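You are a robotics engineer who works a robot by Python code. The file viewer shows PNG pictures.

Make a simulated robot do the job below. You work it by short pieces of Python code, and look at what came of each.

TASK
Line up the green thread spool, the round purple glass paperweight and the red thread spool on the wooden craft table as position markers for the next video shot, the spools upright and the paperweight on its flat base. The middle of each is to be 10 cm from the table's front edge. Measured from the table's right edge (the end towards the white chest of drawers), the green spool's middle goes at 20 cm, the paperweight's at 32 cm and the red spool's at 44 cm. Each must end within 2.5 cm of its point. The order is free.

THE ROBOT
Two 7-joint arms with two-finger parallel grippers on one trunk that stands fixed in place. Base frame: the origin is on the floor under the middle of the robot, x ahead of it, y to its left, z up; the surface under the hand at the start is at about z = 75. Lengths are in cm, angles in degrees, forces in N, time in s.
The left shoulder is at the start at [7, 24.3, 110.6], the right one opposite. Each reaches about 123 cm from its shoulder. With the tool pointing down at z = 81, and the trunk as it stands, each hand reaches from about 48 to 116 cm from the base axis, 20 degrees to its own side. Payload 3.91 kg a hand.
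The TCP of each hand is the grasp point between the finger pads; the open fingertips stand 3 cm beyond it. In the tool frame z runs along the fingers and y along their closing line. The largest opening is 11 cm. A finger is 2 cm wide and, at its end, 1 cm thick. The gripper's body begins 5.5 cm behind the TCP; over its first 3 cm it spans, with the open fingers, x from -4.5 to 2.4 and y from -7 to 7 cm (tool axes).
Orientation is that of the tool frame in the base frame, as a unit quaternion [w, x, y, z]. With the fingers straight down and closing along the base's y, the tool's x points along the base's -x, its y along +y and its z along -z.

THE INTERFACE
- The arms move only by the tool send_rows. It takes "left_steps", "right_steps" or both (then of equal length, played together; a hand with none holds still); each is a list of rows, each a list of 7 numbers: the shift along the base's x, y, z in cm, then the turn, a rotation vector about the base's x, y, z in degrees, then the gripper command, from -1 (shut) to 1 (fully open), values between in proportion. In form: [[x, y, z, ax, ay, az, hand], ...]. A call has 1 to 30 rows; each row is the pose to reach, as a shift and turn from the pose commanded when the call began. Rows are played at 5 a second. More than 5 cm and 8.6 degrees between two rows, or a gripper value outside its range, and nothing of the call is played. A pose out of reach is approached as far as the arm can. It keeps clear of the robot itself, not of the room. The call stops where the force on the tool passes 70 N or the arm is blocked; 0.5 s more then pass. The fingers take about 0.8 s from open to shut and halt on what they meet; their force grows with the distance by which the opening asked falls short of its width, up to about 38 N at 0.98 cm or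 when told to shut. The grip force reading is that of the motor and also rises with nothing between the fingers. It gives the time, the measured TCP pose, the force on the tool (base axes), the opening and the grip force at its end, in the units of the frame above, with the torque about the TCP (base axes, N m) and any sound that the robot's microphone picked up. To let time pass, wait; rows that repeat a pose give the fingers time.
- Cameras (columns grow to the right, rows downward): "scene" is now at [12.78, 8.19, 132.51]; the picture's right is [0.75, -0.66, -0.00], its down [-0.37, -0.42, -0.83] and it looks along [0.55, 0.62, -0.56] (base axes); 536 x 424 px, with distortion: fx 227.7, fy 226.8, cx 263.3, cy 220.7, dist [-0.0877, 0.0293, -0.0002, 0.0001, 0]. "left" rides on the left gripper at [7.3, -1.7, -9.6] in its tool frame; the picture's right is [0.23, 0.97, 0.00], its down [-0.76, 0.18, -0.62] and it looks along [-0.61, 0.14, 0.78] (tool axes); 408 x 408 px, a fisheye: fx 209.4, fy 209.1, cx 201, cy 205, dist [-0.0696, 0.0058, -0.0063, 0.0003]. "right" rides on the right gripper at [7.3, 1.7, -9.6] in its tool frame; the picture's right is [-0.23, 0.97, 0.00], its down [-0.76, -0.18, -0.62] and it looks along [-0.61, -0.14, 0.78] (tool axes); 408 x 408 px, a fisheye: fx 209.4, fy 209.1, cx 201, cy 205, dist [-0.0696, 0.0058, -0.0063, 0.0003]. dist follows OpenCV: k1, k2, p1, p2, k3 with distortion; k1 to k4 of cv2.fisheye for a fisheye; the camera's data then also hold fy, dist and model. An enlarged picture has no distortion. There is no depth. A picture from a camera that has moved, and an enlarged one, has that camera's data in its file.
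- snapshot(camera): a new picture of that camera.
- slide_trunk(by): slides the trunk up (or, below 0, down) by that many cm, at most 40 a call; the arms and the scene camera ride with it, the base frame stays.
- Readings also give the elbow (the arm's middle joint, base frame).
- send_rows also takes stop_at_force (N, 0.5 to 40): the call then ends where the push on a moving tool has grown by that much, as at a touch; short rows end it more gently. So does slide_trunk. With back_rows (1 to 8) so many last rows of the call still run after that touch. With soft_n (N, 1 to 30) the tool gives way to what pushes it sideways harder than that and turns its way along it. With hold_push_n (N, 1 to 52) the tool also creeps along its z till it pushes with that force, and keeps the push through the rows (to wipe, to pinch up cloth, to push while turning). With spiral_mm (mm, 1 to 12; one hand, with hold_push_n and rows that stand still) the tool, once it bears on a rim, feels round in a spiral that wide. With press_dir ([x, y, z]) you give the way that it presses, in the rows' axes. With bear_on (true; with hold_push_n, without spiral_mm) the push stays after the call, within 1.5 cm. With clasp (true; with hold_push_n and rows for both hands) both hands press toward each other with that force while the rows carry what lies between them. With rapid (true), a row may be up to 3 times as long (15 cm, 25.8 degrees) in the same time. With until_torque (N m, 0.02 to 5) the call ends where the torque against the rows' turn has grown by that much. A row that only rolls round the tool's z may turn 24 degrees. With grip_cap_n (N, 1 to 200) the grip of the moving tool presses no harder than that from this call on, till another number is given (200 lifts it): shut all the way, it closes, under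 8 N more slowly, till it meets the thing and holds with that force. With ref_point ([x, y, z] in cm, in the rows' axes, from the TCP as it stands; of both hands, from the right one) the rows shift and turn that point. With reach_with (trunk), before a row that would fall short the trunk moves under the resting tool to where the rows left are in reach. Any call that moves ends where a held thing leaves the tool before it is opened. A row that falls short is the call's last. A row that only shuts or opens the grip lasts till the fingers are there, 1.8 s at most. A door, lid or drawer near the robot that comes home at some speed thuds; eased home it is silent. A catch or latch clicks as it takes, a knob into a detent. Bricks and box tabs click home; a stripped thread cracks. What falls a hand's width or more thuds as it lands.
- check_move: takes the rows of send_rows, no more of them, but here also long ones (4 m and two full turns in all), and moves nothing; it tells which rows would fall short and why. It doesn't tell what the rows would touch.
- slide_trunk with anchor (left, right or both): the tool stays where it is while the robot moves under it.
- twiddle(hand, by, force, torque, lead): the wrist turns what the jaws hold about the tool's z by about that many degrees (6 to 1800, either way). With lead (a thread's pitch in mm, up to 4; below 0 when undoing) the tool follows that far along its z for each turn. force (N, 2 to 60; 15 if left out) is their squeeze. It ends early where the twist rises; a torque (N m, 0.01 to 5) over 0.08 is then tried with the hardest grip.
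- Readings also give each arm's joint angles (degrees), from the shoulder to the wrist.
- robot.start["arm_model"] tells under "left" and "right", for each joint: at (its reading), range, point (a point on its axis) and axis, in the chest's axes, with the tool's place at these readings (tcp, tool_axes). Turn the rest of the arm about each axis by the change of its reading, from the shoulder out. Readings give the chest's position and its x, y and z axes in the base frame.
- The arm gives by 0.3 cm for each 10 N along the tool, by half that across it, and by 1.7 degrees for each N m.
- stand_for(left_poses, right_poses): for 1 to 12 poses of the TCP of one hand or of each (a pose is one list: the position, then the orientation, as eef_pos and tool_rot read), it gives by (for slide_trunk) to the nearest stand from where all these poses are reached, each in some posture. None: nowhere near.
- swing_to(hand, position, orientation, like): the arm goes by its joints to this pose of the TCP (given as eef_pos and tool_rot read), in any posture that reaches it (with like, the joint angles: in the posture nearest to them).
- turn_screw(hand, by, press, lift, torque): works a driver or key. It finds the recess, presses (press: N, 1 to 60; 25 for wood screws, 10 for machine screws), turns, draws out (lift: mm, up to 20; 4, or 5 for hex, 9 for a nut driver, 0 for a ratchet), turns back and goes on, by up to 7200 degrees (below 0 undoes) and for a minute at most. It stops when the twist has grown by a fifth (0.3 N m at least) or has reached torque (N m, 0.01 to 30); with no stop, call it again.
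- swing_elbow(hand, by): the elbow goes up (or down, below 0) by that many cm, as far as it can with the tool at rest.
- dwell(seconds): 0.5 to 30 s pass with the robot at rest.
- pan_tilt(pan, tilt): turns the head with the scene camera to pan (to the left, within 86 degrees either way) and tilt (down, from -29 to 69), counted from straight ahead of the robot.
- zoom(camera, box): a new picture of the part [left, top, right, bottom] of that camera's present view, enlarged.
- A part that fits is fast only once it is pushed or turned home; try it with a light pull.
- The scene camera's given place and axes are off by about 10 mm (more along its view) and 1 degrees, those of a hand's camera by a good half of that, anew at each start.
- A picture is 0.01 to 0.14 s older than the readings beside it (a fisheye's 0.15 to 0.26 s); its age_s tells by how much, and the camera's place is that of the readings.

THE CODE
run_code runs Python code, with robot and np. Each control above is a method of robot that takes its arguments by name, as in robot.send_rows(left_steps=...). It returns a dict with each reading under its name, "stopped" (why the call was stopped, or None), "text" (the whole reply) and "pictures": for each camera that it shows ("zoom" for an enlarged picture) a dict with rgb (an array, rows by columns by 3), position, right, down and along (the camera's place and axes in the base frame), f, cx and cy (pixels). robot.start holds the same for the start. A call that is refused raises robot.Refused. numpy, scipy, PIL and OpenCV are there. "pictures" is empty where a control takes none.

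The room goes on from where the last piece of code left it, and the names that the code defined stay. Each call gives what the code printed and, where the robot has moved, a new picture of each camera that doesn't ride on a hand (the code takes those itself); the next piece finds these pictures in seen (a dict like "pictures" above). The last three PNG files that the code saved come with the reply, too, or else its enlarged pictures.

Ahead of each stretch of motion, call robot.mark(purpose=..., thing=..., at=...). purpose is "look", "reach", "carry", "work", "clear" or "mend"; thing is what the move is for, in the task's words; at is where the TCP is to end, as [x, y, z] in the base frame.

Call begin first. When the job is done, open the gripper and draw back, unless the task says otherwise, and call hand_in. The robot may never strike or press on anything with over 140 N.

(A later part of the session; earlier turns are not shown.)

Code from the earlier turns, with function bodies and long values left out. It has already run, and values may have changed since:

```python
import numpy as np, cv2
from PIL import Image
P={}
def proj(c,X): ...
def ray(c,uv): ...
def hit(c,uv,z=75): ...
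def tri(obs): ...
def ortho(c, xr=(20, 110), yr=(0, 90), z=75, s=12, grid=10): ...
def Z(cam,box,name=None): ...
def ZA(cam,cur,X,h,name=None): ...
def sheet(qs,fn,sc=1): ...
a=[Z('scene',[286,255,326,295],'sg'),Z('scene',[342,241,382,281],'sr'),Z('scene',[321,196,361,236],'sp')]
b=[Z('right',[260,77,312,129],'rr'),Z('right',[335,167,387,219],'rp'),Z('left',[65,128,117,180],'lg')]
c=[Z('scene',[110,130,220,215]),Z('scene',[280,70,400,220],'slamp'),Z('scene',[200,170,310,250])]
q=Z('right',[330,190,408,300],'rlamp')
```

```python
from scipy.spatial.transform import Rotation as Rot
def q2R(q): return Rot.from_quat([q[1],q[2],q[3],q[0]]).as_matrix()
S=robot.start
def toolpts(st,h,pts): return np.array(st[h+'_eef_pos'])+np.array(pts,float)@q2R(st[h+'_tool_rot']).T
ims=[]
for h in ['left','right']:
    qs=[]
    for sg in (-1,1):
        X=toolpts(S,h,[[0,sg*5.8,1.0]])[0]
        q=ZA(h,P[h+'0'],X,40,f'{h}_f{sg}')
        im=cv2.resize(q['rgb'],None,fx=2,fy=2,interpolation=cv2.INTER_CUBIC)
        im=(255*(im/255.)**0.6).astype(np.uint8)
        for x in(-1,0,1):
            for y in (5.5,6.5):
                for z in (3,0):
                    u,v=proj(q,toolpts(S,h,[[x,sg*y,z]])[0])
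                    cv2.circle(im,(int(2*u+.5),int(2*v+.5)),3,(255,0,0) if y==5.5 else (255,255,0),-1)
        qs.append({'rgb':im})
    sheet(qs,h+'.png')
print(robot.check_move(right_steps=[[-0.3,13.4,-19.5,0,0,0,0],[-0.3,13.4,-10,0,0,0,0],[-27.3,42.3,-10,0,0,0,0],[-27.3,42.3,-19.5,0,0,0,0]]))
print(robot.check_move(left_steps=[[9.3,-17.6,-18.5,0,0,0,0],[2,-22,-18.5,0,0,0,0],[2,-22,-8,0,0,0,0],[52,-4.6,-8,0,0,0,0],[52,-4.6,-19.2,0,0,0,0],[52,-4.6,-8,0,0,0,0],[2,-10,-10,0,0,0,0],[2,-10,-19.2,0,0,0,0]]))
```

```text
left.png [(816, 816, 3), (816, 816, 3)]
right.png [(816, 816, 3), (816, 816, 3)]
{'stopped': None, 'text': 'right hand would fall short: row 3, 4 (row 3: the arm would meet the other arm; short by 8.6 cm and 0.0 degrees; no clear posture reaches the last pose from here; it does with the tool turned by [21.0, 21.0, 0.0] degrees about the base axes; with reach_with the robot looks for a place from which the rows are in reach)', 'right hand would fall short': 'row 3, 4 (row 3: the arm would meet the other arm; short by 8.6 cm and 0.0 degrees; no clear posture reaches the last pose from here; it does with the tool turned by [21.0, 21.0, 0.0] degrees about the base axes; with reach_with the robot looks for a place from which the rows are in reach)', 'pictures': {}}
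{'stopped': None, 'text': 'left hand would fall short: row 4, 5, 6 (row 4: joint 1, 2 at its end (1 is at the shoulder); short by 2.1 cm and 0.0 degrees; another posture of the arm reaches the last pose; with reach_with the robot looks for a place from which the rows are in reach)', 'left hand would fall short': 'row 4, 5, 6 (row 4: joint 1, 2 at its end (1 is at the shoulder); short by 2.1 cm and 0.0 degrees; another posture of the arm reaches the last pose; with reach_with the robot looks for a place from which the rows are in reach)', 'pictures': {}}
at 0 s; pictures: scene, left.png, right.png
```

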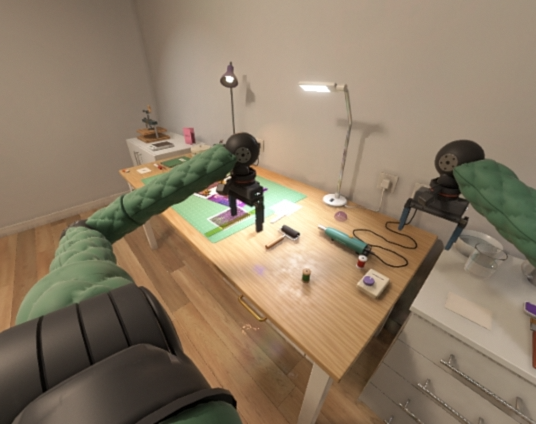

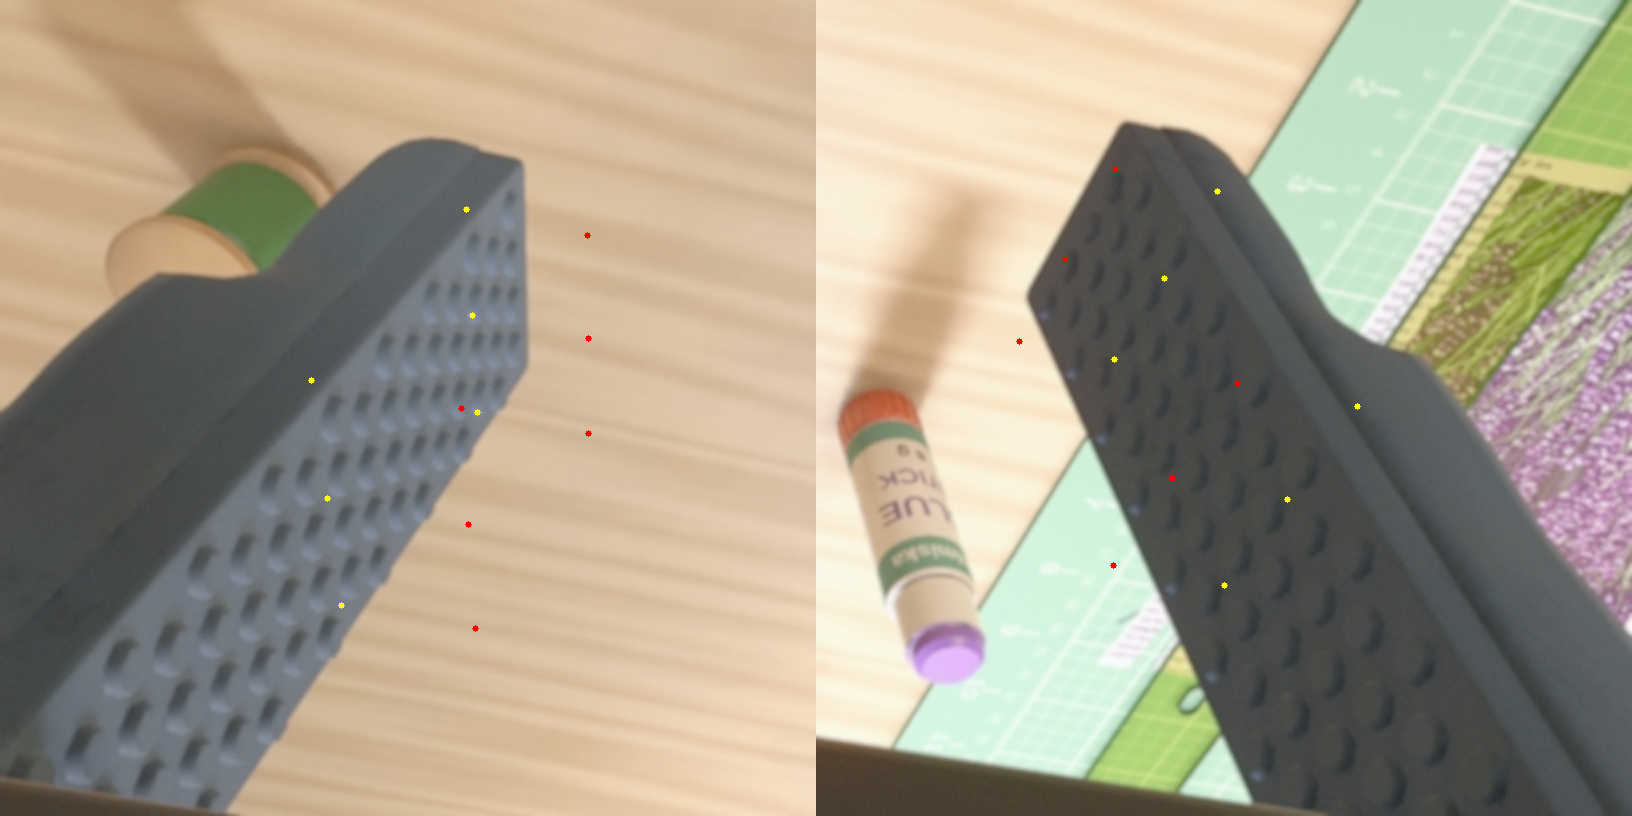

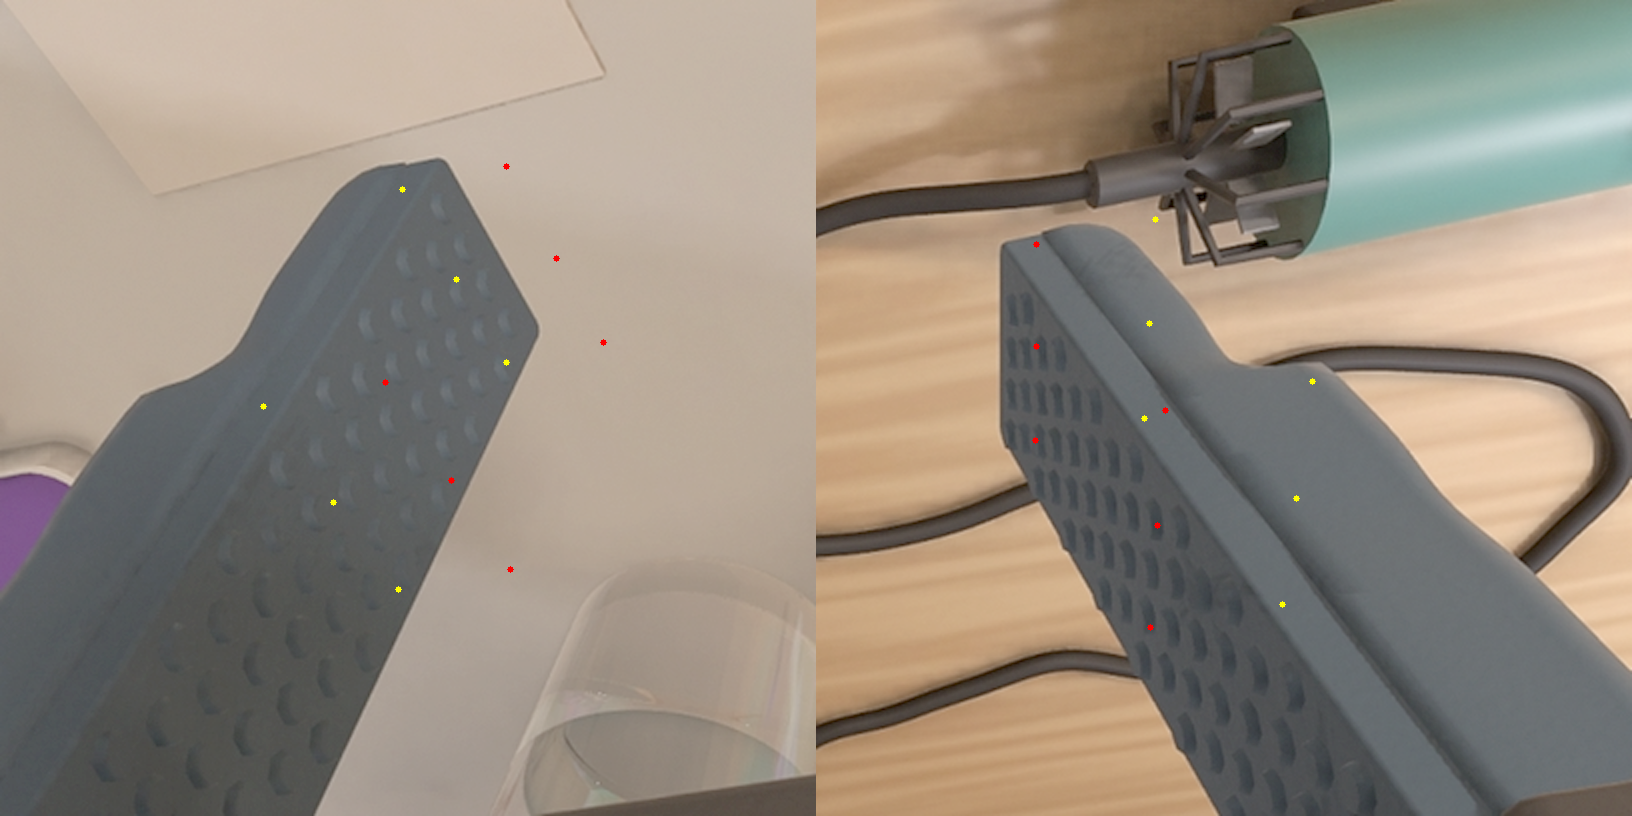

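```python
print({k:v for k,v in P['rr'].items() if k!='rgb'})
pl={'photo':[54,80,75.2],'matc':[46,75,75.2],'roll':[65,56.5,76]}
qs=[ZA('scene',P['s0'],X,24,'s_'+k) for k,X in pl.items()]
ql=[ZA('left',P['left0'],X,34,'l_'+k) for k,X in pl.items()]
def grid2(r1,r2,fn):
    f=lambda q:np.pad(q['rgb'],((0,421-q['rgb'].shape[0]),(0,536-q['rgb'].shape[1]),(0,0)))
    Image.fromarray(np.concatenate([np.concatenate([f(q) for q in r],1) for r in (r1,r2)],0)).save(fn)
grid2(qs,ql,'a.png')
pr={'timer':[71,20,78],'gun':[84,37,79],'lampsw':[109,59,77]}
qs=[ZA('scene',P['s0'],X,24,'s_'+k) for k,X in pr.items()]
qr=[ZA('right',P['right0'],X,30,'r_'+k) for k,X in pr.items()]
grid2(qs,qr,'b.png')
qs=[Z('scene',[400,280,500,340],'s_chest'),Z('scene',[310,350,370,400],'s_corner'),Z('scene',[190,250,290,330],'s_front')]
qr=[Z('right',[60,70,180,190],'r_chest'),Z('left',[0,40,100,140],'l_corner'),Z('left',[10,165,70,225],'l_timer')]
grid2(qs,qr,'c.png')
```

```text
{'position': array([ 69.76,  15.14, 107.98]), 'right': array([ 0.23,  0.97, -0.  ]), 'down': array([ 0.76, -0.18,  0.62]), 'along': array([ 0.61, -0.14, -0.78]), 'f': 874.7, 'cx': -258.7, 'cy': 756.0, 'age_s': 0.222}
at 0 s; pictures: a.png, b.png, c.png
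```

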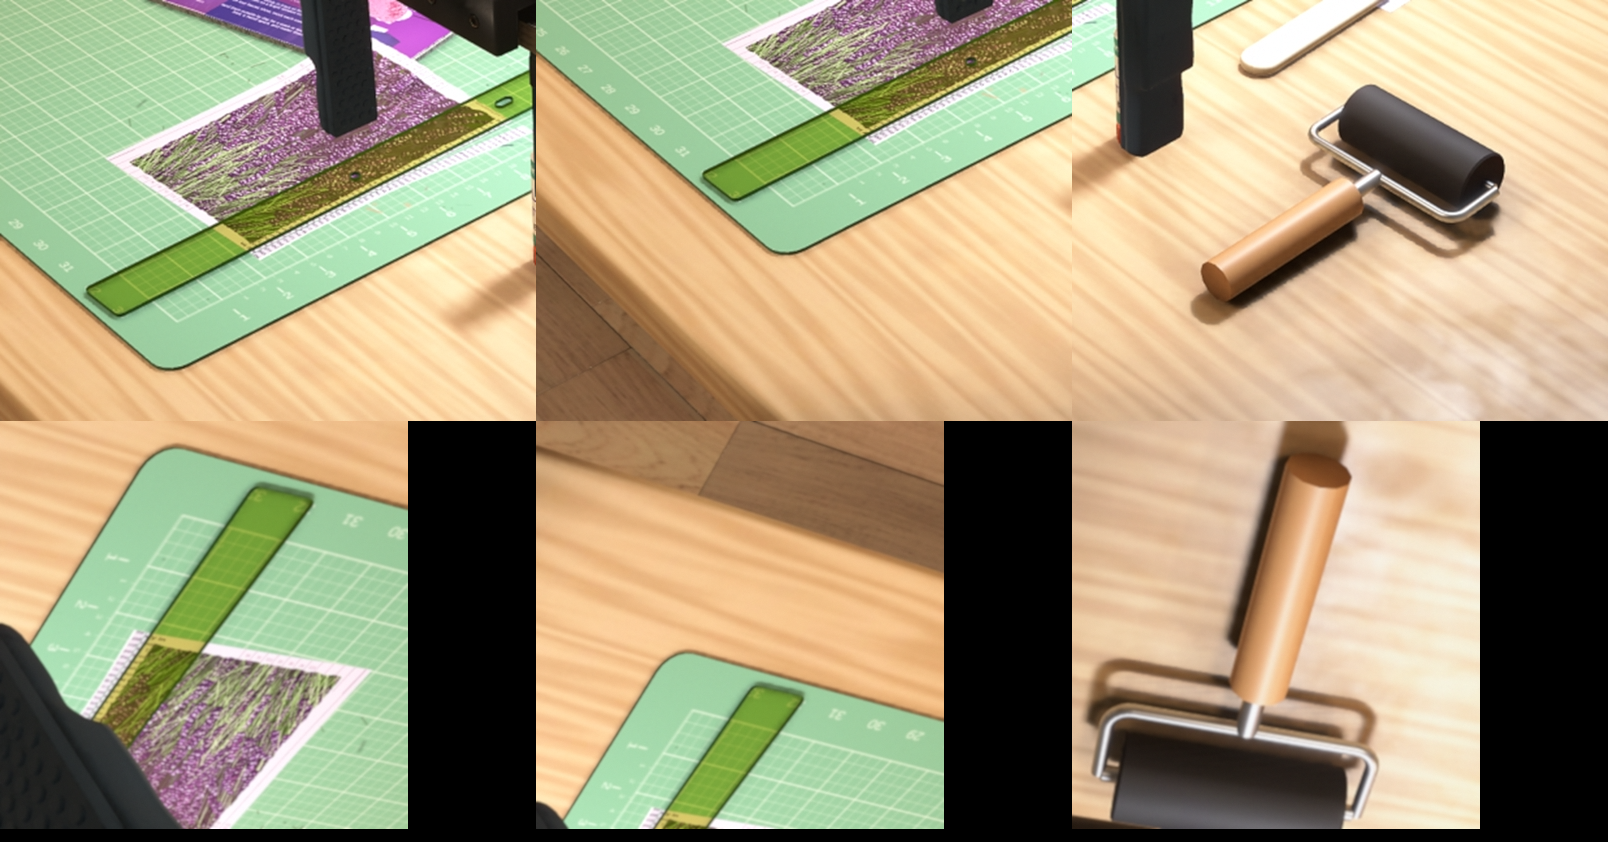

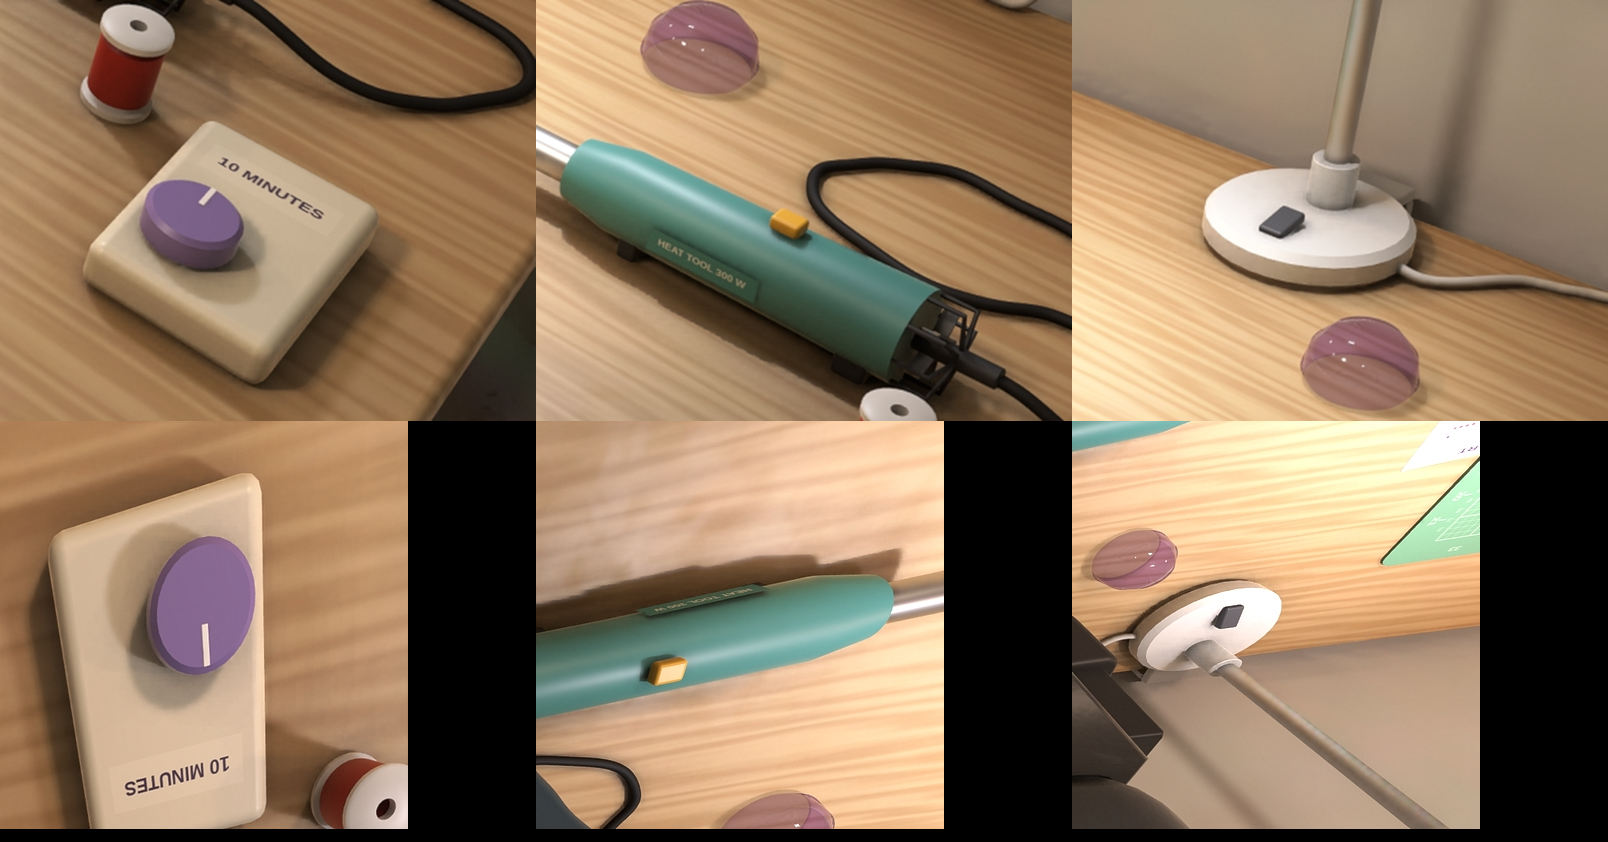

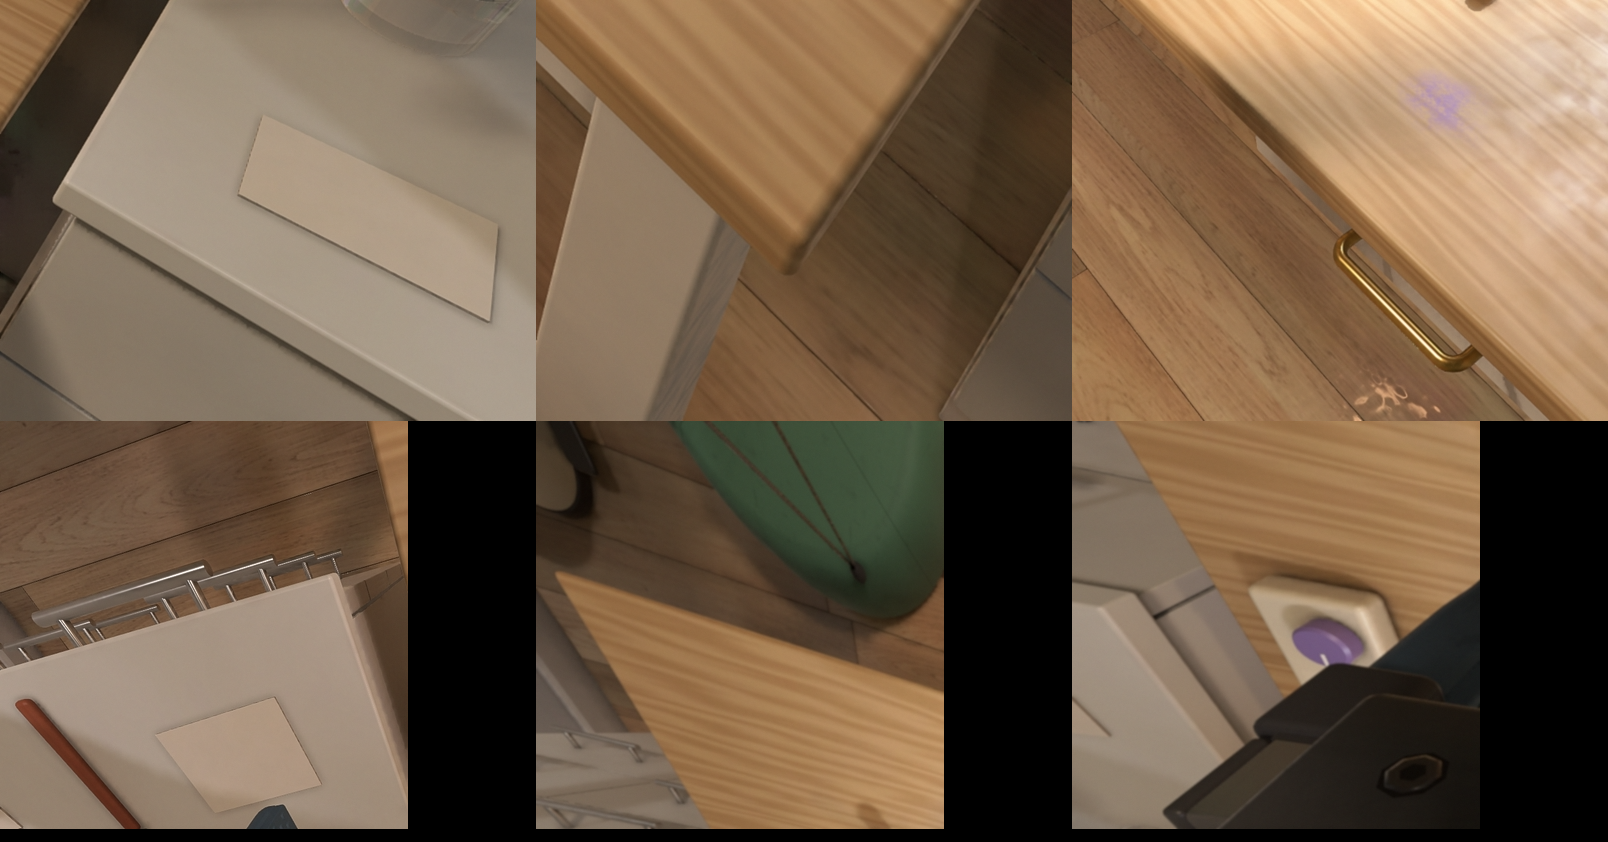

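```python
from scipy.optimize import least_squares
def camof(k):
    return {'s':0,'l':1,'r':2}[k[0]]
def corr(c,d):
    A=np.stack([c['right'],c['down'],c['along']],1)
    o=dict(c); o['position']=c['position']+A@d[:3]
    B=A@Rot.from_rotvec(np.radians(d[3:6])).as_matrix()
    o['right'],o['down'],o['along']=B.T
    return o
OBS={
'ph_in':[('s_photo',(129,162)),('l_photo',(340,255))],
'grid':[('s_photo',(178,321)),('l_photo',(183,94))],
'ph_out':[('s_photo',(106,158)),('l_photo',(371,248))],
'rollend':[('s_roll',(143,281)),('l_roll',(246,49))],
'knob':[('s_timer',(202,203)),('r_timer',(205,203)),('l_timer',(251,234))],
'gunsw':[('s_gun',(254,218)),('r_gun',(135,250))],
'lampsw':[('s_lampsw',(210,219)),('r_lampsw',(160,195))],
'redtop':[('sr',(273,176)),('rr',(192,245))],
'pa1':[('s_chest',(239,193)),('r_chest',(276,276))],
'pa2':[('s_chest',(263,115)),('r_chest',(321,363))],
'pa3':[('s_chest',(489,320)),('r_chest',(156,313))],
'pa4':[('s_chest',(498,226)),('r_chest',(216,391))],
'pwbase':[('sp',(160+600/6-.5,130+645/6-.5)),('rp',(70+485/6-.5,140+392/6-.5))],
}
FIX=[]
for h,k,uv,t in [('left','left_f-1',(523,160),(1,-5.5,3)),('left','left_f-1',(528,367),(-1,-5.5,3)),('left','left_f1',(308,121),(1,5.5,3)),('left','left_f1',(211,298),(-1,5.5,3)),
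  ('right','right_f-1',(443,157),(1,-5.5,3)),('right','right_f-1',(540,331),(-1,-5.5,3)),('right','right_f1',(185,241),(1,5.5,3)),('right','right_f1',(185,440),(-1,5.5,3))]:
    FIX.append((k,(uv[0]/2-.25,uv[1]/2-.25),toolpts(S,h,[t])[0],0.08))
FIX+= [('s_photo',(330,137),toolpts(S,'left',[(1,5.5,3)])[0],0.2),('s_photo',(377,121),toolpts(S,'left',[(-1,5.5,3)])[0],0.2)]
ONZ={'ph_in':0.3,'grid':0.25,'ph_out':0.3,'pwbase':0.0}
def BA():
    global D,PT,ZT
    names=list(OBS)
    loc=lambda k,uv:np.stack([P[k]['right'],P[k]['down'],P[k]['along']])@ray(P[k],uv)
    L={(k,tuple(uv)):loc(k,uv) for n in names for k,uv in OBS[n]}
    L.update({(k,tuple(uv)):loc(k,uv) for k,uv,_,_ in FIX})
    def e(k,uv,X,d):
        c=corr(P[k],d[camof(k)]); r=np.stack([c['right'],c['down'],c['along']],1)@L[(k,tuple(uv))]
        v=X-c['position']; return np.cross(r,v),np.linalg.norm(v)
    def res(x):
        d=x[:18].reshape(3,6); zt=x[18]; pts=x[19:].reshape(-1,3); r=[]
        r+=list(d[0]/[.7,.7,1.2,.8,.8,.8]); r+=list(d[1]/[.4,.4,.6,.45,.45,.45]); r+=list(d[2]/[.4,.4,.6,.45,.45,.45]); r.append((zt-75)/1.0)
        for n,X in zip(names,pts):
            for k,uv in OBS[n]:
                v,dist=e(k,uv,X,d); r+=list(v/(0.04+0.0012*dist))
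            if n in ONZ: r.append((X[2]-zt-ONZ[n])/0.1)
        for k,uv,X,sg in FIX: r+=list(e(k,uv,X,d)[0]/sg)
        return np.array(r)
    x0=np.concatenate([np.zeros(18),[75]]+[tri([(P[k],uv) for k,uv in OBS[n]])[0] for n in names])
    s=least_squares(res,x0,loss='soft_l1',f_scale=2)
    D=s.x[:18].reshape(3,6); ZT=s.x[18]; PT=dict(zip(names,s.x[19:].reshape(-1,3)))
    sd=np.sqrt(np.diag(np.linalg.inv(s.jac.T@s.jac)))
    print('cost',s.cost,'ZT',ZT,sd[18]);print(D)
    for i,n in enumerate(names): print(n,PT[n],sd[19+3*i:22+3*i],np.array([np.linalg.norm(e(k,uv,PT[n],D)[0]) for k,uv in OBS[n]]))
    print('fix',np.array([np.linalg.norm(e(k,uv,X,D)[0]) for k,uv,X,_ in FIX]))
BA()
C=lambda k:corr(P[k],D[camof(k)])
print('corner',hit(C('s_corner'),(261,243),ZT),hit(C('l_corner'),(20,151),ZT))
print('front',hit(C('l_corner'),(407,272),ZT),hit(C('l_matc'),(0,27),ZT),hit(C('l_matc'),(407,150),ZT))
print('right',hit(C('l_corner'),(174,407),ZT),hit(C('right0'),(475/3,5/3),ZT),hit(C('right0'),(580/3,365/3),ZT),hit(C('right0'),(668/3,730/3),ZT))
print('green',tri([(C('sg'),(273,168)),(C('lg'),(206,262))]),hit(C('sg'),(261,264),ZT+.1))
```

```text
cost 6.354405886421511 ZT 75.0698756068177 0.47714553094328727
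[[ 0.22 -0.15  0.15  0.7   0.96  1.  ]
 [ 0.16  0.38  0.78 -0.03  0.22 -0.11]
 [ 0.44  0.01  0.28 -0.04  0.06 -0.35]]
ph_in [54.34 90.14 75.37] [0.29 0.7  0.49] [0.05 0.02]
grid [48.66 76.72 75.32] [0.2  0.46 0.48] [0.05 0.01]
ph_out [53.62 91.34 75.37] [0.29 0.72 0.49] [0.03 0.01]
rollend [59.57 56.9  75.97] [0.25 0.15 0.35] [0.01 0.  ]
knob [70.25 21.06 78.53] [0.15 0.12 0.23] [0.01 0.01 0.01]
gunsw [83.92 35.87 80.11] [0.28 0.25 0.34] [0.02 0.01]
lampsw [107.81  59.46  77.88] [0.89 0.72 0.62] [0.02 0.01]
redtop [76.96 27.05 79.06] [0.19 0.16 0.3 ] [0.05 0.02]
pa1 [76.05  1.06 77.94] [0.2  0.23 0.35] [0.05 0.02]
pa2 [83.39  1.35 78.02] [0.29 0.25 0.41] [0.05 0.02]
pa3 [76.51 -9.37 78.01] [0.23 0.33 0.35] [0.02 0.01]
pa4 [84.01 -9.11 77.83] [0.31 0.36 0.39] [0.01 0.  ]
pwbase [99.67 49.   75.07] [0.57 0.44 0.48] [0.07 0.03]
fix [0.02 0.08 0.05 0.04 0.01 0.07 0.04 0.03 0.05 0.13]
corner [39.92 12.36 75.07] [40.15 12.94 75.07]
front [40.25 43.42 75.07] [40.34 63.38 75.07] [40.26 83.89 75.07]
right [61.29 12.59 75.07] [54.99 12.14 75.07] [78.55 12.18 75.07] [107.99  11.97  75.07]
green (array([57.8 , 36.68, 79.19]), [0.10784830700038663, 0.10784830700040224]) [57.72 36.52 75.17]
at 0 s; pictures: none, as the robot has not moved
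```

```python
AM=S['arm_model']
def fk(h,q,st=S):
    m=AM[h]; R=np.eye(3); t=np.zeros(3); pts=[]
    for i in range(7):
        p=np.array(m['point'][i]); a=np.array(m['axis'][i]); pts.append(R@p+t)
        Ri=Rot.from_rotvec(a/np.linalg.norm(a)*np.radians(q[i]-m['at'][i])).as_matrix()
        t=t+R@(p-Ri@p); R=R@Ri
    A=np.array(st['chest axes']).T; c=np.array(st['chest position'])
    return c+A@(R@np.array(m['tcp'])+t), A@R@np.array(m['tool_axes']).T, np.array([c+A@p for p in pts])
R0=np.diag([-1.,1,-1])
def Ryaw(y,t=0): return (Rot.from_euler('z',y,degrees=True)*Rot.from_euler('y',-t,degrees=True)).as_matrix()@R0
def ik(h,pos,R,ez,q0=None):
    rg=np.array(AM[h]['range']); q0=np.clip(AM[h]['at'] if q0 is None else q0,rg[:,0]+1,rg[:,1]-1)
    def r(q):
        p,Rr,pts=fk(h,q); return np.concatenate([p-pos,30*Rot.from_matrix(Rr@R.T).as_rotvec(),[0.05*(pts[3][2]-ez)]])
    s=least_squares(r,q0,bounds=(rg[:,0],rg[:,1])); return s.x,np.linalg.norm(s.fun[:6]),fk(h,s.x)[2][3]
print(fk('left',S['left_joint angles'])[0],fk('right',S['right_joint angles'])[0])
for h,pos in [('left',(57.8,36.6,79)),('left',(50.2,32.3,79)),('left',(99.7,49,89)),('left',(99.7,49,78.3)),('left',(77,27,79)),('right',(77,27,79)),('right',(50.2,56.3,79)),('right',(50.2,32.3,79))]:
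    for ez in (92,100):
        print(h,pos,*ik(h,np.array(pos),R0,ez))
def chk(h,wps,st=S):
    p0=np.array(st[h+'_eef_pos']); Rr=q2R(st[h+'_tool_rot'])
    rows=[list(np.array(w[:3])-p0)+list(np.degrees(Rot.from_matrix(Ryaw(*w[3:])@Rr.T).as_rotvec()))+[0] for w in wps]
    return robot.check_move(**{h+'_steps':[[float(v) for v in r] for r in rows]})['text']
for yaw in (0,15,30):
    print(yaw,chk('left',[(57.8,36.6,87,0),(57.8,36.6,79,0),(50.2,32.3,79,0),(50.2,32.3,87,0)]+[(50.2+49.5*t,32.3+16.7*t,88,yaw*t) for t in np.linspace(.1,1,10)]+[(99.7,49,78.3,yaw),(99.7,49,88,yaw)]+[(99.7-49.5*t,49-4.7*t,88,yaw*(1-t)) for t in np.linspace(.1,1,10)]+[(50.2,44.3,78.3,0)]))
print(robot.stand_for(right_poses=[[77,27,79,0,0,1,0],[50.2,56.3,79,0,0,1,0],[50.2,56.3,90,0,0,1,0]]))
```

```text
[47.   53.11 98.21] [76.37 13.03 99.12]
left (57.8, 36.6, 79) [ 34.77  65.62 -41.66 126.32  71.44 -98.25  50.23] 1.2728508590986063e-10 [23.39 72.45 92.  ]
left (57.8, 36.6, 79) [ 55.12  71.15 -66.14 126.32  75.8  -88.75  53.02] 8.483441290401641e-13 [ 24.93  74.29 100.  ]
left (50.2, 32.3, 79) [ 31.42  66.95 -42.2  136.44  70.36 -98.33  59.  ] 7.899729835033957e-13 [21.68 72.99 92.  ]
left (50.2, 32.3, 79) [ 53.29  72.38 -67.42 136.44  73.58 -88.91  62.07] 7.389945656853006e-12 [ 23.7   74.71 100.  ]
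left (99.7, 49, 89) [  63.62   27.22  -22.95   54.4    35.38 -112.12    0.97] 3.553077342659029e-14 [52.29 47.66 92.  ]
left (99.7, 49, 89) [  73.66   37.55  -56.03   54.4    65.27 -101.     10.56] 1.541591085518935e-14 [ 50.62  54.73 100.  ]
left (99.7, 49, 78.3) [ 63.22  33.11 -42.83  51.86  52.79 -98.66   6.43] 3.912805008192748e-14 [49.99 51.63 92.  ]
left (99.7, 49, 78.3) [ 74.82  38.93 -73.72  51.86  76.71 -87.88  11.51] 3.8293162894547204e-11 [ 50.13  55.41 100.  ]
left (77, 27, 79) [ 59.02  47.34 -61.8  102.29  70.8  -98.3   48.42] 1.473733118590194e-11 [41.48 61.76 92.  ]
left (77, 27, 79) [ 72.53  50.4  -80.32 102.29  78.39 -88.56  51.11] 2.437246699320571e-13 [ 42.85  63.54 100.  ]
right (77, 27, 79) [ 68.77  -2.05 -74.44  73.86  64.83 -98.72  71.02] 5.7705297695627035e-11 [ 57.69 -18.79  92.  ]
right (77, 27, 79) [ 78.58  -0.56 -88.3   73.86  78.53 -88.56  74.38] 2.805292620166914e-14 [ 60.06 -20.06 100.  ]
right (50.2, 56.3, 79) [ 73.47 -23.   -89.85  74.73  73.2  -87.09  97.36] 5.156130617378679 [53.41  0.24 96.85]
right (50.2, 56.3, 79) [ 73.77 -23.   -90.09  74.73  73.56 -86.83  97.44] 5.156027407121505 [53.48  0.24 97.08]
right (50.2, 32.3, 79) [ 69.49  -3.97 -86.45 100.53  70.61 -98.32 102.42] 4.2366544878387905e-12 [ 57.44 -16.86  92.  ]
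right (50.2, 32.3, 79) [ 78.92  -4.03 -94.36 100.53  78.48 -88.56 105.12] 4.184996626235184e-14 [ 59.7  -16.81 100.  ]
0 left hand would fall short: row 14, 15, 16 (row 14: joint 1, 2 at its end (1 is at the shoulder); short by 2.8 cm and 0.0 degrees; another posture of the arm reaches the last pose; with reach_with the robot looks for a place from which the rows are in reach)
15 left hand would fall short: row 14, 15, 16 (row 14: joint 1, 2 at its end (1 is at the shoulder); short by 2.8 cm and 1.0 degrees; another posture of the arm reaches the last pose; with reach_with the robot looks for a place from which the rows are in reach)
30 left hand would fall short: row 14, 15, 16 (row 14: joint 1, 2 at its end (1 is at the shoulder); short by 2.8 cm and 2.0 degrees; another posture of the arm reaches the last pose; with reach_with the robot looks for a place from which the rows are in reach)
{'stopped': None, 'text': 'by: None', 'by': None, 'pictures': {}}
at 0 s; pictures: scene
```

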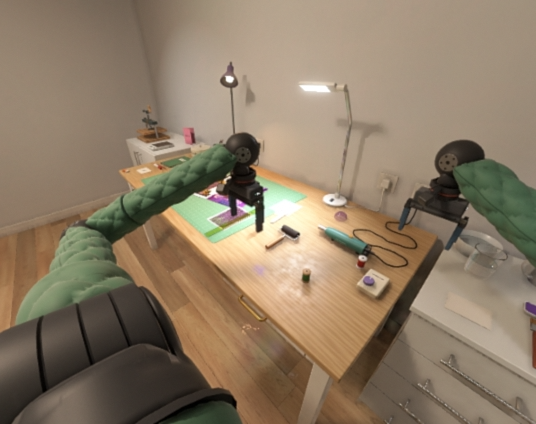

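```python
def line(a,b,n): return [tuple(np.array(a,float)+(np.array(b,float)-np.array(a,float))*t) for t in np.linspace(1/n,1,n)]
for yaw in (0,20,30):
  print('R green',yaw,chk('right',line((77,13.4,98.4,0),(57.8,36.6,87,yaw),8)+[(57.8,36.6,79,yaw),(57.8,36.6,82,yaw),(50.2,32.3,82,yaw),(50.2,32.3,79,yaw),(50.2,32.3,88,yaw)]+line((50.2,32.3,88,yaw),(54,0,95,0),8)))
print('L pw first',chk('left',line((47.7,53.7,97.5,0),(99.7,49,87,0),14)+[(99.7,49,78.3,0),(99.7,49,88,0)]+line((99.7,49,88,0),(50.2,44.3,86,0),12)+[(50.2,44.3,78.3,0)]))
print('L pw first yaw',chk('left',line((47.7,53.7,97.5,0),(99.7,49,87,20),14)+[(99.7,49,78.3,20),(99.7,49,88,20)]+line((99.7,49,88,20),(50.2,44.3,86,0),12)+[(50.2,44.3,78.3,0)]))
for yaw in (0,20,30): print(ik('right',np.array([57.8,36.6,79]),Ryaw(yaw),95))
```

```text
R green 0 every row is in reach
R green 20 every row is in reach
R green 30 every row is in reach
L pw first left hand would fall short: row 14, 15, 16 (row 14: joint 1, 2 at its end (1 is at the shoulder); short by 2.7 cm and 0.0 degrees; another posture of the arm reaches the last pose; with reach_with the robot looks for a place from which the rows are in reach)
L pw first yaw left hand would fall short: row 14, 15, 16 (row 14: joint 1, 2 at its end (1 is at the shoulder); short by 2.7 cm and 1.0 degrees; another posture of the arm reaches the last pose; with reach_with the robot looks for a place from which the rows are in reach)
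(array([ 72.69,  -7.72, -86.7 ,  87.61,  72.57, -94.73,  94.09]), np.float64(1.1810087692245716e-12), array([ 57.82, -13.37,  95.  ]))
(array([ 72.69,  -7.72, -86.7 ,  87.61,  72.57, -94.73,  74.1 ]), np.float64(6.5351216504157e-12), array([ 57.82, -13.37,  95.  ]))
(array([ 72.69,  -7.72, -86.7 ,  87.61,  72.57, -94.72,  64.1 ]), np.float64(3.808989770504527e-14), array([ 57.82, -13.37,  95.  ]))
at 0 s; pictures: scene
```

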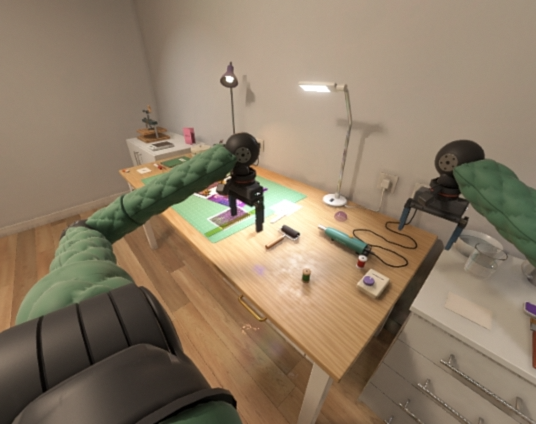

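```python
from scipy.interpolate import PchipInterpolator
ST=dict(S)
G=lambda w:float(np.clip(2*w/11-1,-1,1))
def upd(r):
    ST.update({k:v for k,v in r.items() if k!='pictures'}); print(r['text']); return r
def plan(h,wps,g0,g1=None,yaw=0,tilt=0,vmax=4.2,n=None):
    p0=np.array(ST[h+'_eef_pos'],float); W=np.array([p0]+[list(w) for w in wps],float)
    s=np.concatenate([[0],np.cumsum(np.linalg.norm(np.diff(W,axis=0),axis=1))])
    dense=PchipInterpolator(s,W)(np.linspace(0,s[-1],400))
    a=np.concatenate([[0],np.cumsum(np.linalg.norm(np.diff(dense,axis=0),axis=1))]); L=a[-1]
    rv=np.degrees(Rot.from_matrix(Ryaw(yaw,tilt)@q2R(ST[h+'_tool_rot']).T).as_rotvec())
    if n is None: n=int(min(30,max(4,np.ceil(1.5*L/vmax),np.ceil(1.5*np.linalg.norm(rv)/7.5))))
    t=np.arange(1,n+1)/n; u=3*t**2-2*t**3
    g1=g0 if g1 is None else g1
    return [[float(np.interp(k*L,a,dense[:,i])-p0[i]) for i in range(3)]+[float(v) for v in rv*k]+[float(g0+(g1-g0)*k)] for k in u]
def snap(h,name):
    P[name]=robot.snapshot(camera=h)['pictures'][h]; return P[name]
def cyl(im,c,xy,rz,col=(0,255,255),sc=1):
    for r,z in rz:
        for t in np.linspace(0,2*np.pi,24,endpoint=False):
            u,v=proj(c,[xy[0]+r*np.cos(t),xy[1]+r*np.sin(t),z]); cv2.circle(im,(int(round(sc*(u+.5)-.5)),int(round(sc*(v+.5)-.5))),1,col,-1)
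def view(name,xy=None,rz=(),sc=2):
    im=cv2.resize(P[name]['rgb'],None,fx=sc,fy=sc,interpolation=cv2.INTER_CUBIC)
    if xy is not None: cyl(im,C(name),xy,rz,sc=sc)
    return {'rgb':im}
GR=np.array([57.75,36.6])
robot.mark(purpose="reach",thing="green thread spool",at=[57.75,36.6,79.0])
upd(robot.send_rows(right_steps=plan('right',[(60,33.9,91),(*GR,85.5)],1,G(6.5))))
snap('right','r1'); ZA('right',P['r1'],[*GR,77.5],34,'r1g')
sheet([view('r1'),view('r1g',GR,[(1.38,75.3),(1.38,78.8),(0.3,79.15)])],'a.png')
```

```text
time_s: 3.9
left_eef_pos: [47.68, 53.66, 97.48]
left_tool_rot: [-0.001, 0.0, 1.0, -0.001]
left_wrist_force: [-0.2, 0.0, -0.5]
left_moment: [-0.02, 0.01, 0.02]
left_finger_gap: 11.0
left_gripper_force: 0.1
left_joint angles: [-8.5, 72.8, 27.9, 131.6, 88.9, -115.2, 35.8]
left_elbow: [8.2, 76.65, 95.97]
right_eef_pos: [57.61, 36.6, 85.74]
right_tool_rot: [0.001, 0.0, 1.0, 0.0]
right_wrist_force: [-0.1, 0.9, -0.3]
right_moment: [0.02, 0.0, 0.0]
right_finger_gap: 6.5
right_gripper_force: 0.1
right_joint angles: [80.3, -7.0, -86.5, 91.0, 79.8, -94.6, 97.4]
right_elbow: [59.39, -14.12, 101.68]
right joints allow a turn about the tool's z of: [80.0, -270.0]
trunk travel left (down, up): [-55.1, 38.9]
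chest position: [0.73, 0.72, 110.39]
chest axes: [[1.0, 0.0, -0.0073], [0.0, 1.0, -0.0062], [0.0073, 0.0062, 1.0]]
head pan, tilt: [48.5, 33.6]
a.png [(816, 816, 3), (816, 816, 3)]
at 4 s; pictures: scene, a.png
```

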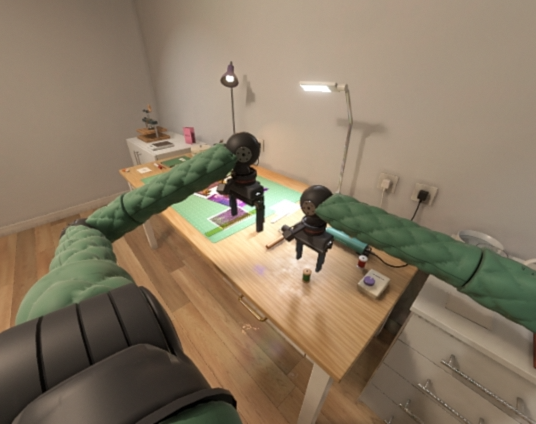

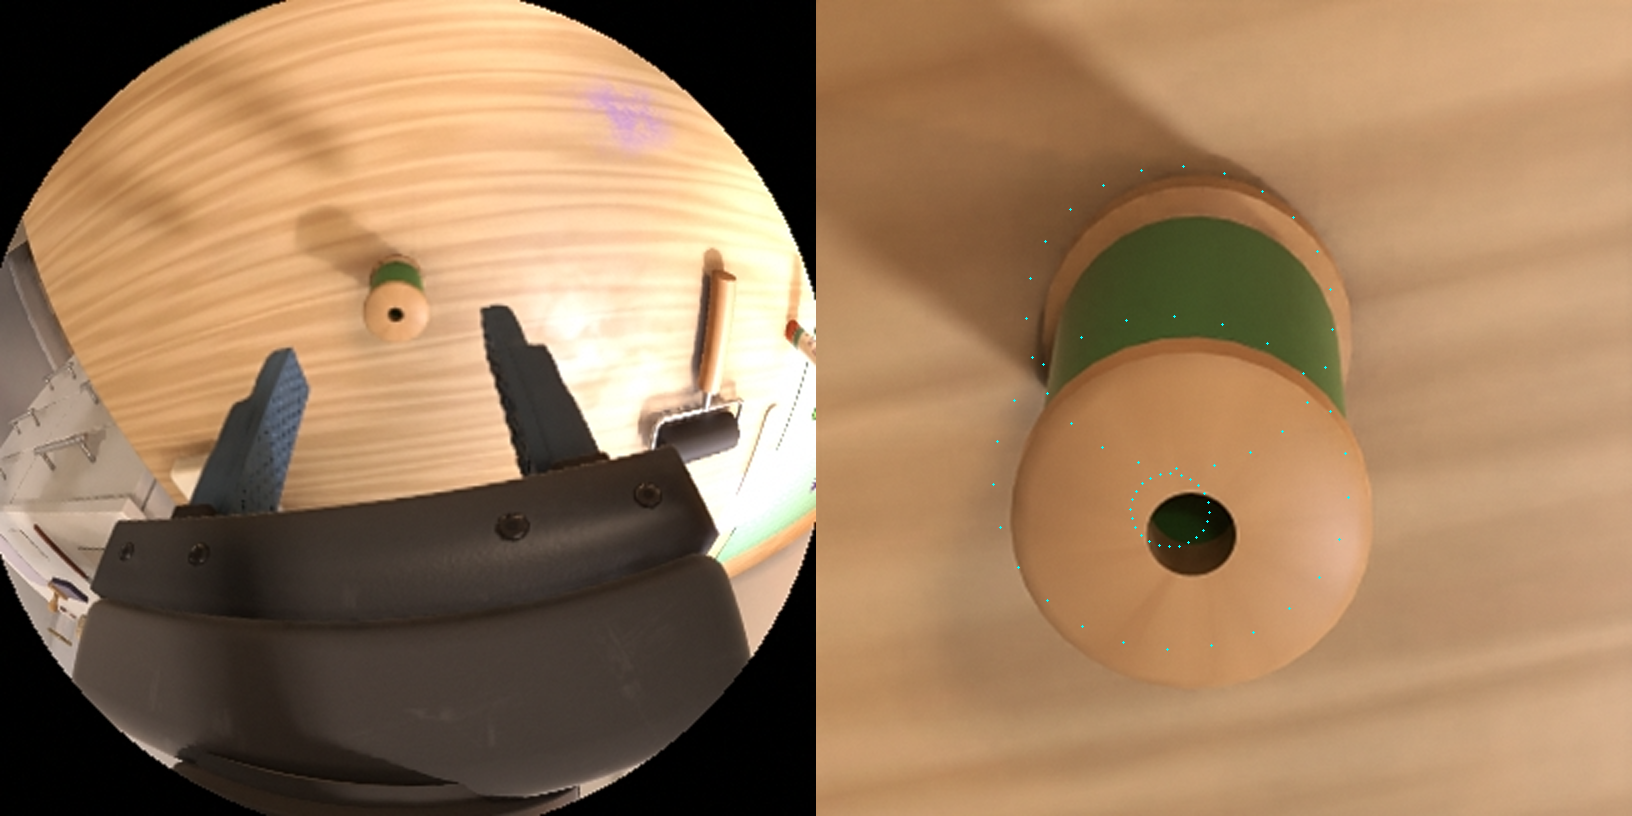

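```python
OBS['greentop']=[('sg',(273,168)),('lg',(206,262)),('r1g',((1191-816)/2,534/2))]
OBS['rollend'].append(('r1',(725/2,275/2)))
BA()
GR=PT['greentop'][:2]
upd(robot.send_rows(right_steps=plan('right',[(*GR,79.0)],G(6.5),G(5.2),n=5)))
r=upd(robot.send_rows(right_steps=[[0,0,0,0,0,0,-1]],grip_cap_n=12))
snap('right','r2'); ZA('scene',seen['scene'],[*GR,79],22,'s2g')
sheet([view('r2'),view('s2g')],'a.png')
```

```text
cost 8.466572058044306 ZT 75.04468444511046 0.46667705964291545
[[ 0.18 -0.05  0.19  0.78  0.98  0.95]
 [ 0.16  0.35  0.78 -0.2   0.24 -0.2 ]
 [ 0.44 -0.02  0.27 -0.11  0.05 -0.2 ]]
ph_in [54.38 90.21 75.34] [0.29 0.69 0.48] [0.05 0.02]
grid [48.7  76.75 75.29] [0.2  0.45 0.47] [0.03 0.01]
ph_out [53.66 91.41 75.35] [0.28 0.71 0.48] [0.04 0.01]
rollend [59.52 56.89 76.12] [0.17 0.14 0.25] [0.06 0.04 0.02]
knob [70.3  21.09 78.59] [0.14 0.11 0.2 ] [0.06 0.03 0.07]
gunsw [84.01 35.92 80.07] [0.27 0.24 0.33] [0.03 0.01]
lampsw [108.15  59.67  77.79] [0.82 0.67 0.59] [0. 0.]
redtop [77.01 27.08 79.05] [0.18 0.15 0.29] [0.07 0.02]
pa1 [76.03  1.11 77.99] [0.2  0.21 0.33] [0.05 0.02]
pa2 [83.34  1.4  78.1 ] [0.28 0.24 0.38] [0.06 0.02]
pa3 [76.46 -9.29 78.06] [0.22 0.31 0.32] [0.04 0.02]
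pa4 [83.94 -9.03 77.91] [0.3  0.34 0.36] [0.02 0.01]
pwbase [99.86 49.1  75.04] [0.54 0.42 0.47] [0.06 0.02]
greentop [57.91 36.72 79.18] [0.14 0.08 0.23] [0.04 0.12 0.05]
fix [0.03 0.06 0.05 0.04 0.02 0.09 0.04 0.03 0.06 0.12]
time_s: 5.2
left_eef_pos: [47.67, 53.67, 97.48]
left_tool_rot: [-0.001, 0.0, 1.0, -0.001]
left_wrist_force: [-0.2, 0.2, 0.4]
left_moment: [0.04, -0.01, -0.01]
left_finger_gap: 11.0
left_gripper_force: 0.1
left_joint angles: [-8.5, 72.8, 28.0, 131.6, 88.9, -115.3, 35.8]
left_elbow: [8.2, 76.65, 95.97]
right_eef_pos: [57.88, 36.74, 79.0]
right_tool_rot: [-0.004, 0.002, 1.0, 0.0]
right_wrist_force: [0.1, -1.2, 0.3]
right_moment: [-0.02, 0.0, 0.04]
right_finger_gap: 5.28
right_gripper_force: 0.0
right_joint angles: [76.9, -6.9, -90.1, 89.0, 76.9, -90.8, 96.0]
right_elbow: [58.69, -14.37, 98.43]
right joints allow a turn about the tool's z of: [90.0, -260.0]
trunk travel left (down, up): [-55.1, 38.9]
chest position: [0.73, 0.72, 110.39]
chest axes: [[1.0, 0.0, -0.0073], [0.0, 1.0, -0.0062], [0.0073, 0.0062, 1.0]]
head pan, tilt: [48.4, 33.6]
time_s: 7.6
left_eef_pos: [47.68, 53.66, 97.47]
left_tool_rot: [-0.001, 0.0, 1.0, -0.001]
left_wrist_force: [-0.3, 0.1, 0.5]
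left_mean force: [-0.14, 0.1, 0.01]
left_moment: [-0.01, -0.02, 0.02]
left_finger_gap: 11.0
left_gripper_force: 0.0
left_joint angles: [-8.5, 72.9, 27.9, 131.6, 88.9, -115.2, 35.8]
left_elbow: [8.2, 76.65, 95.97]
right_eef_pos: [57.89, 36.69, 79.02]
right_tool_rot: [-0.001, 0.001, 1.0, 0.0]
right_wrist_force: [-0.2, 0.8, 1.6]
right_mean force: [0.12, 0.03, 0.33]
right_moment: [0.02, -0.02, -0.01]
right_finger_gap: 2.69
right_gripper_force: 9.8
right_joint angles: [76.9, -6.9, -90.2, 89.1, 76.6, -90.9, 96.1]
right_elbow: [58.78, -13.9, 98.61]
right joints allow a turn about the tool's z of: [90.0, -260.0]
trunk travel left (down, up): [-55.1, 38.9]
chest position: [0.72, 0.72, 110.39]
chest axes: [[1.0, 0.0, -0.0072], [0.0, 1.0, -0.0061], [0.0072, 0.0061, 1.0]]
head pan, tilt: [48.5, 33.6]
a.png [(816, 816, 3), (842, 1072, 3)]
at 8 s; pictures: scene, a.png
```

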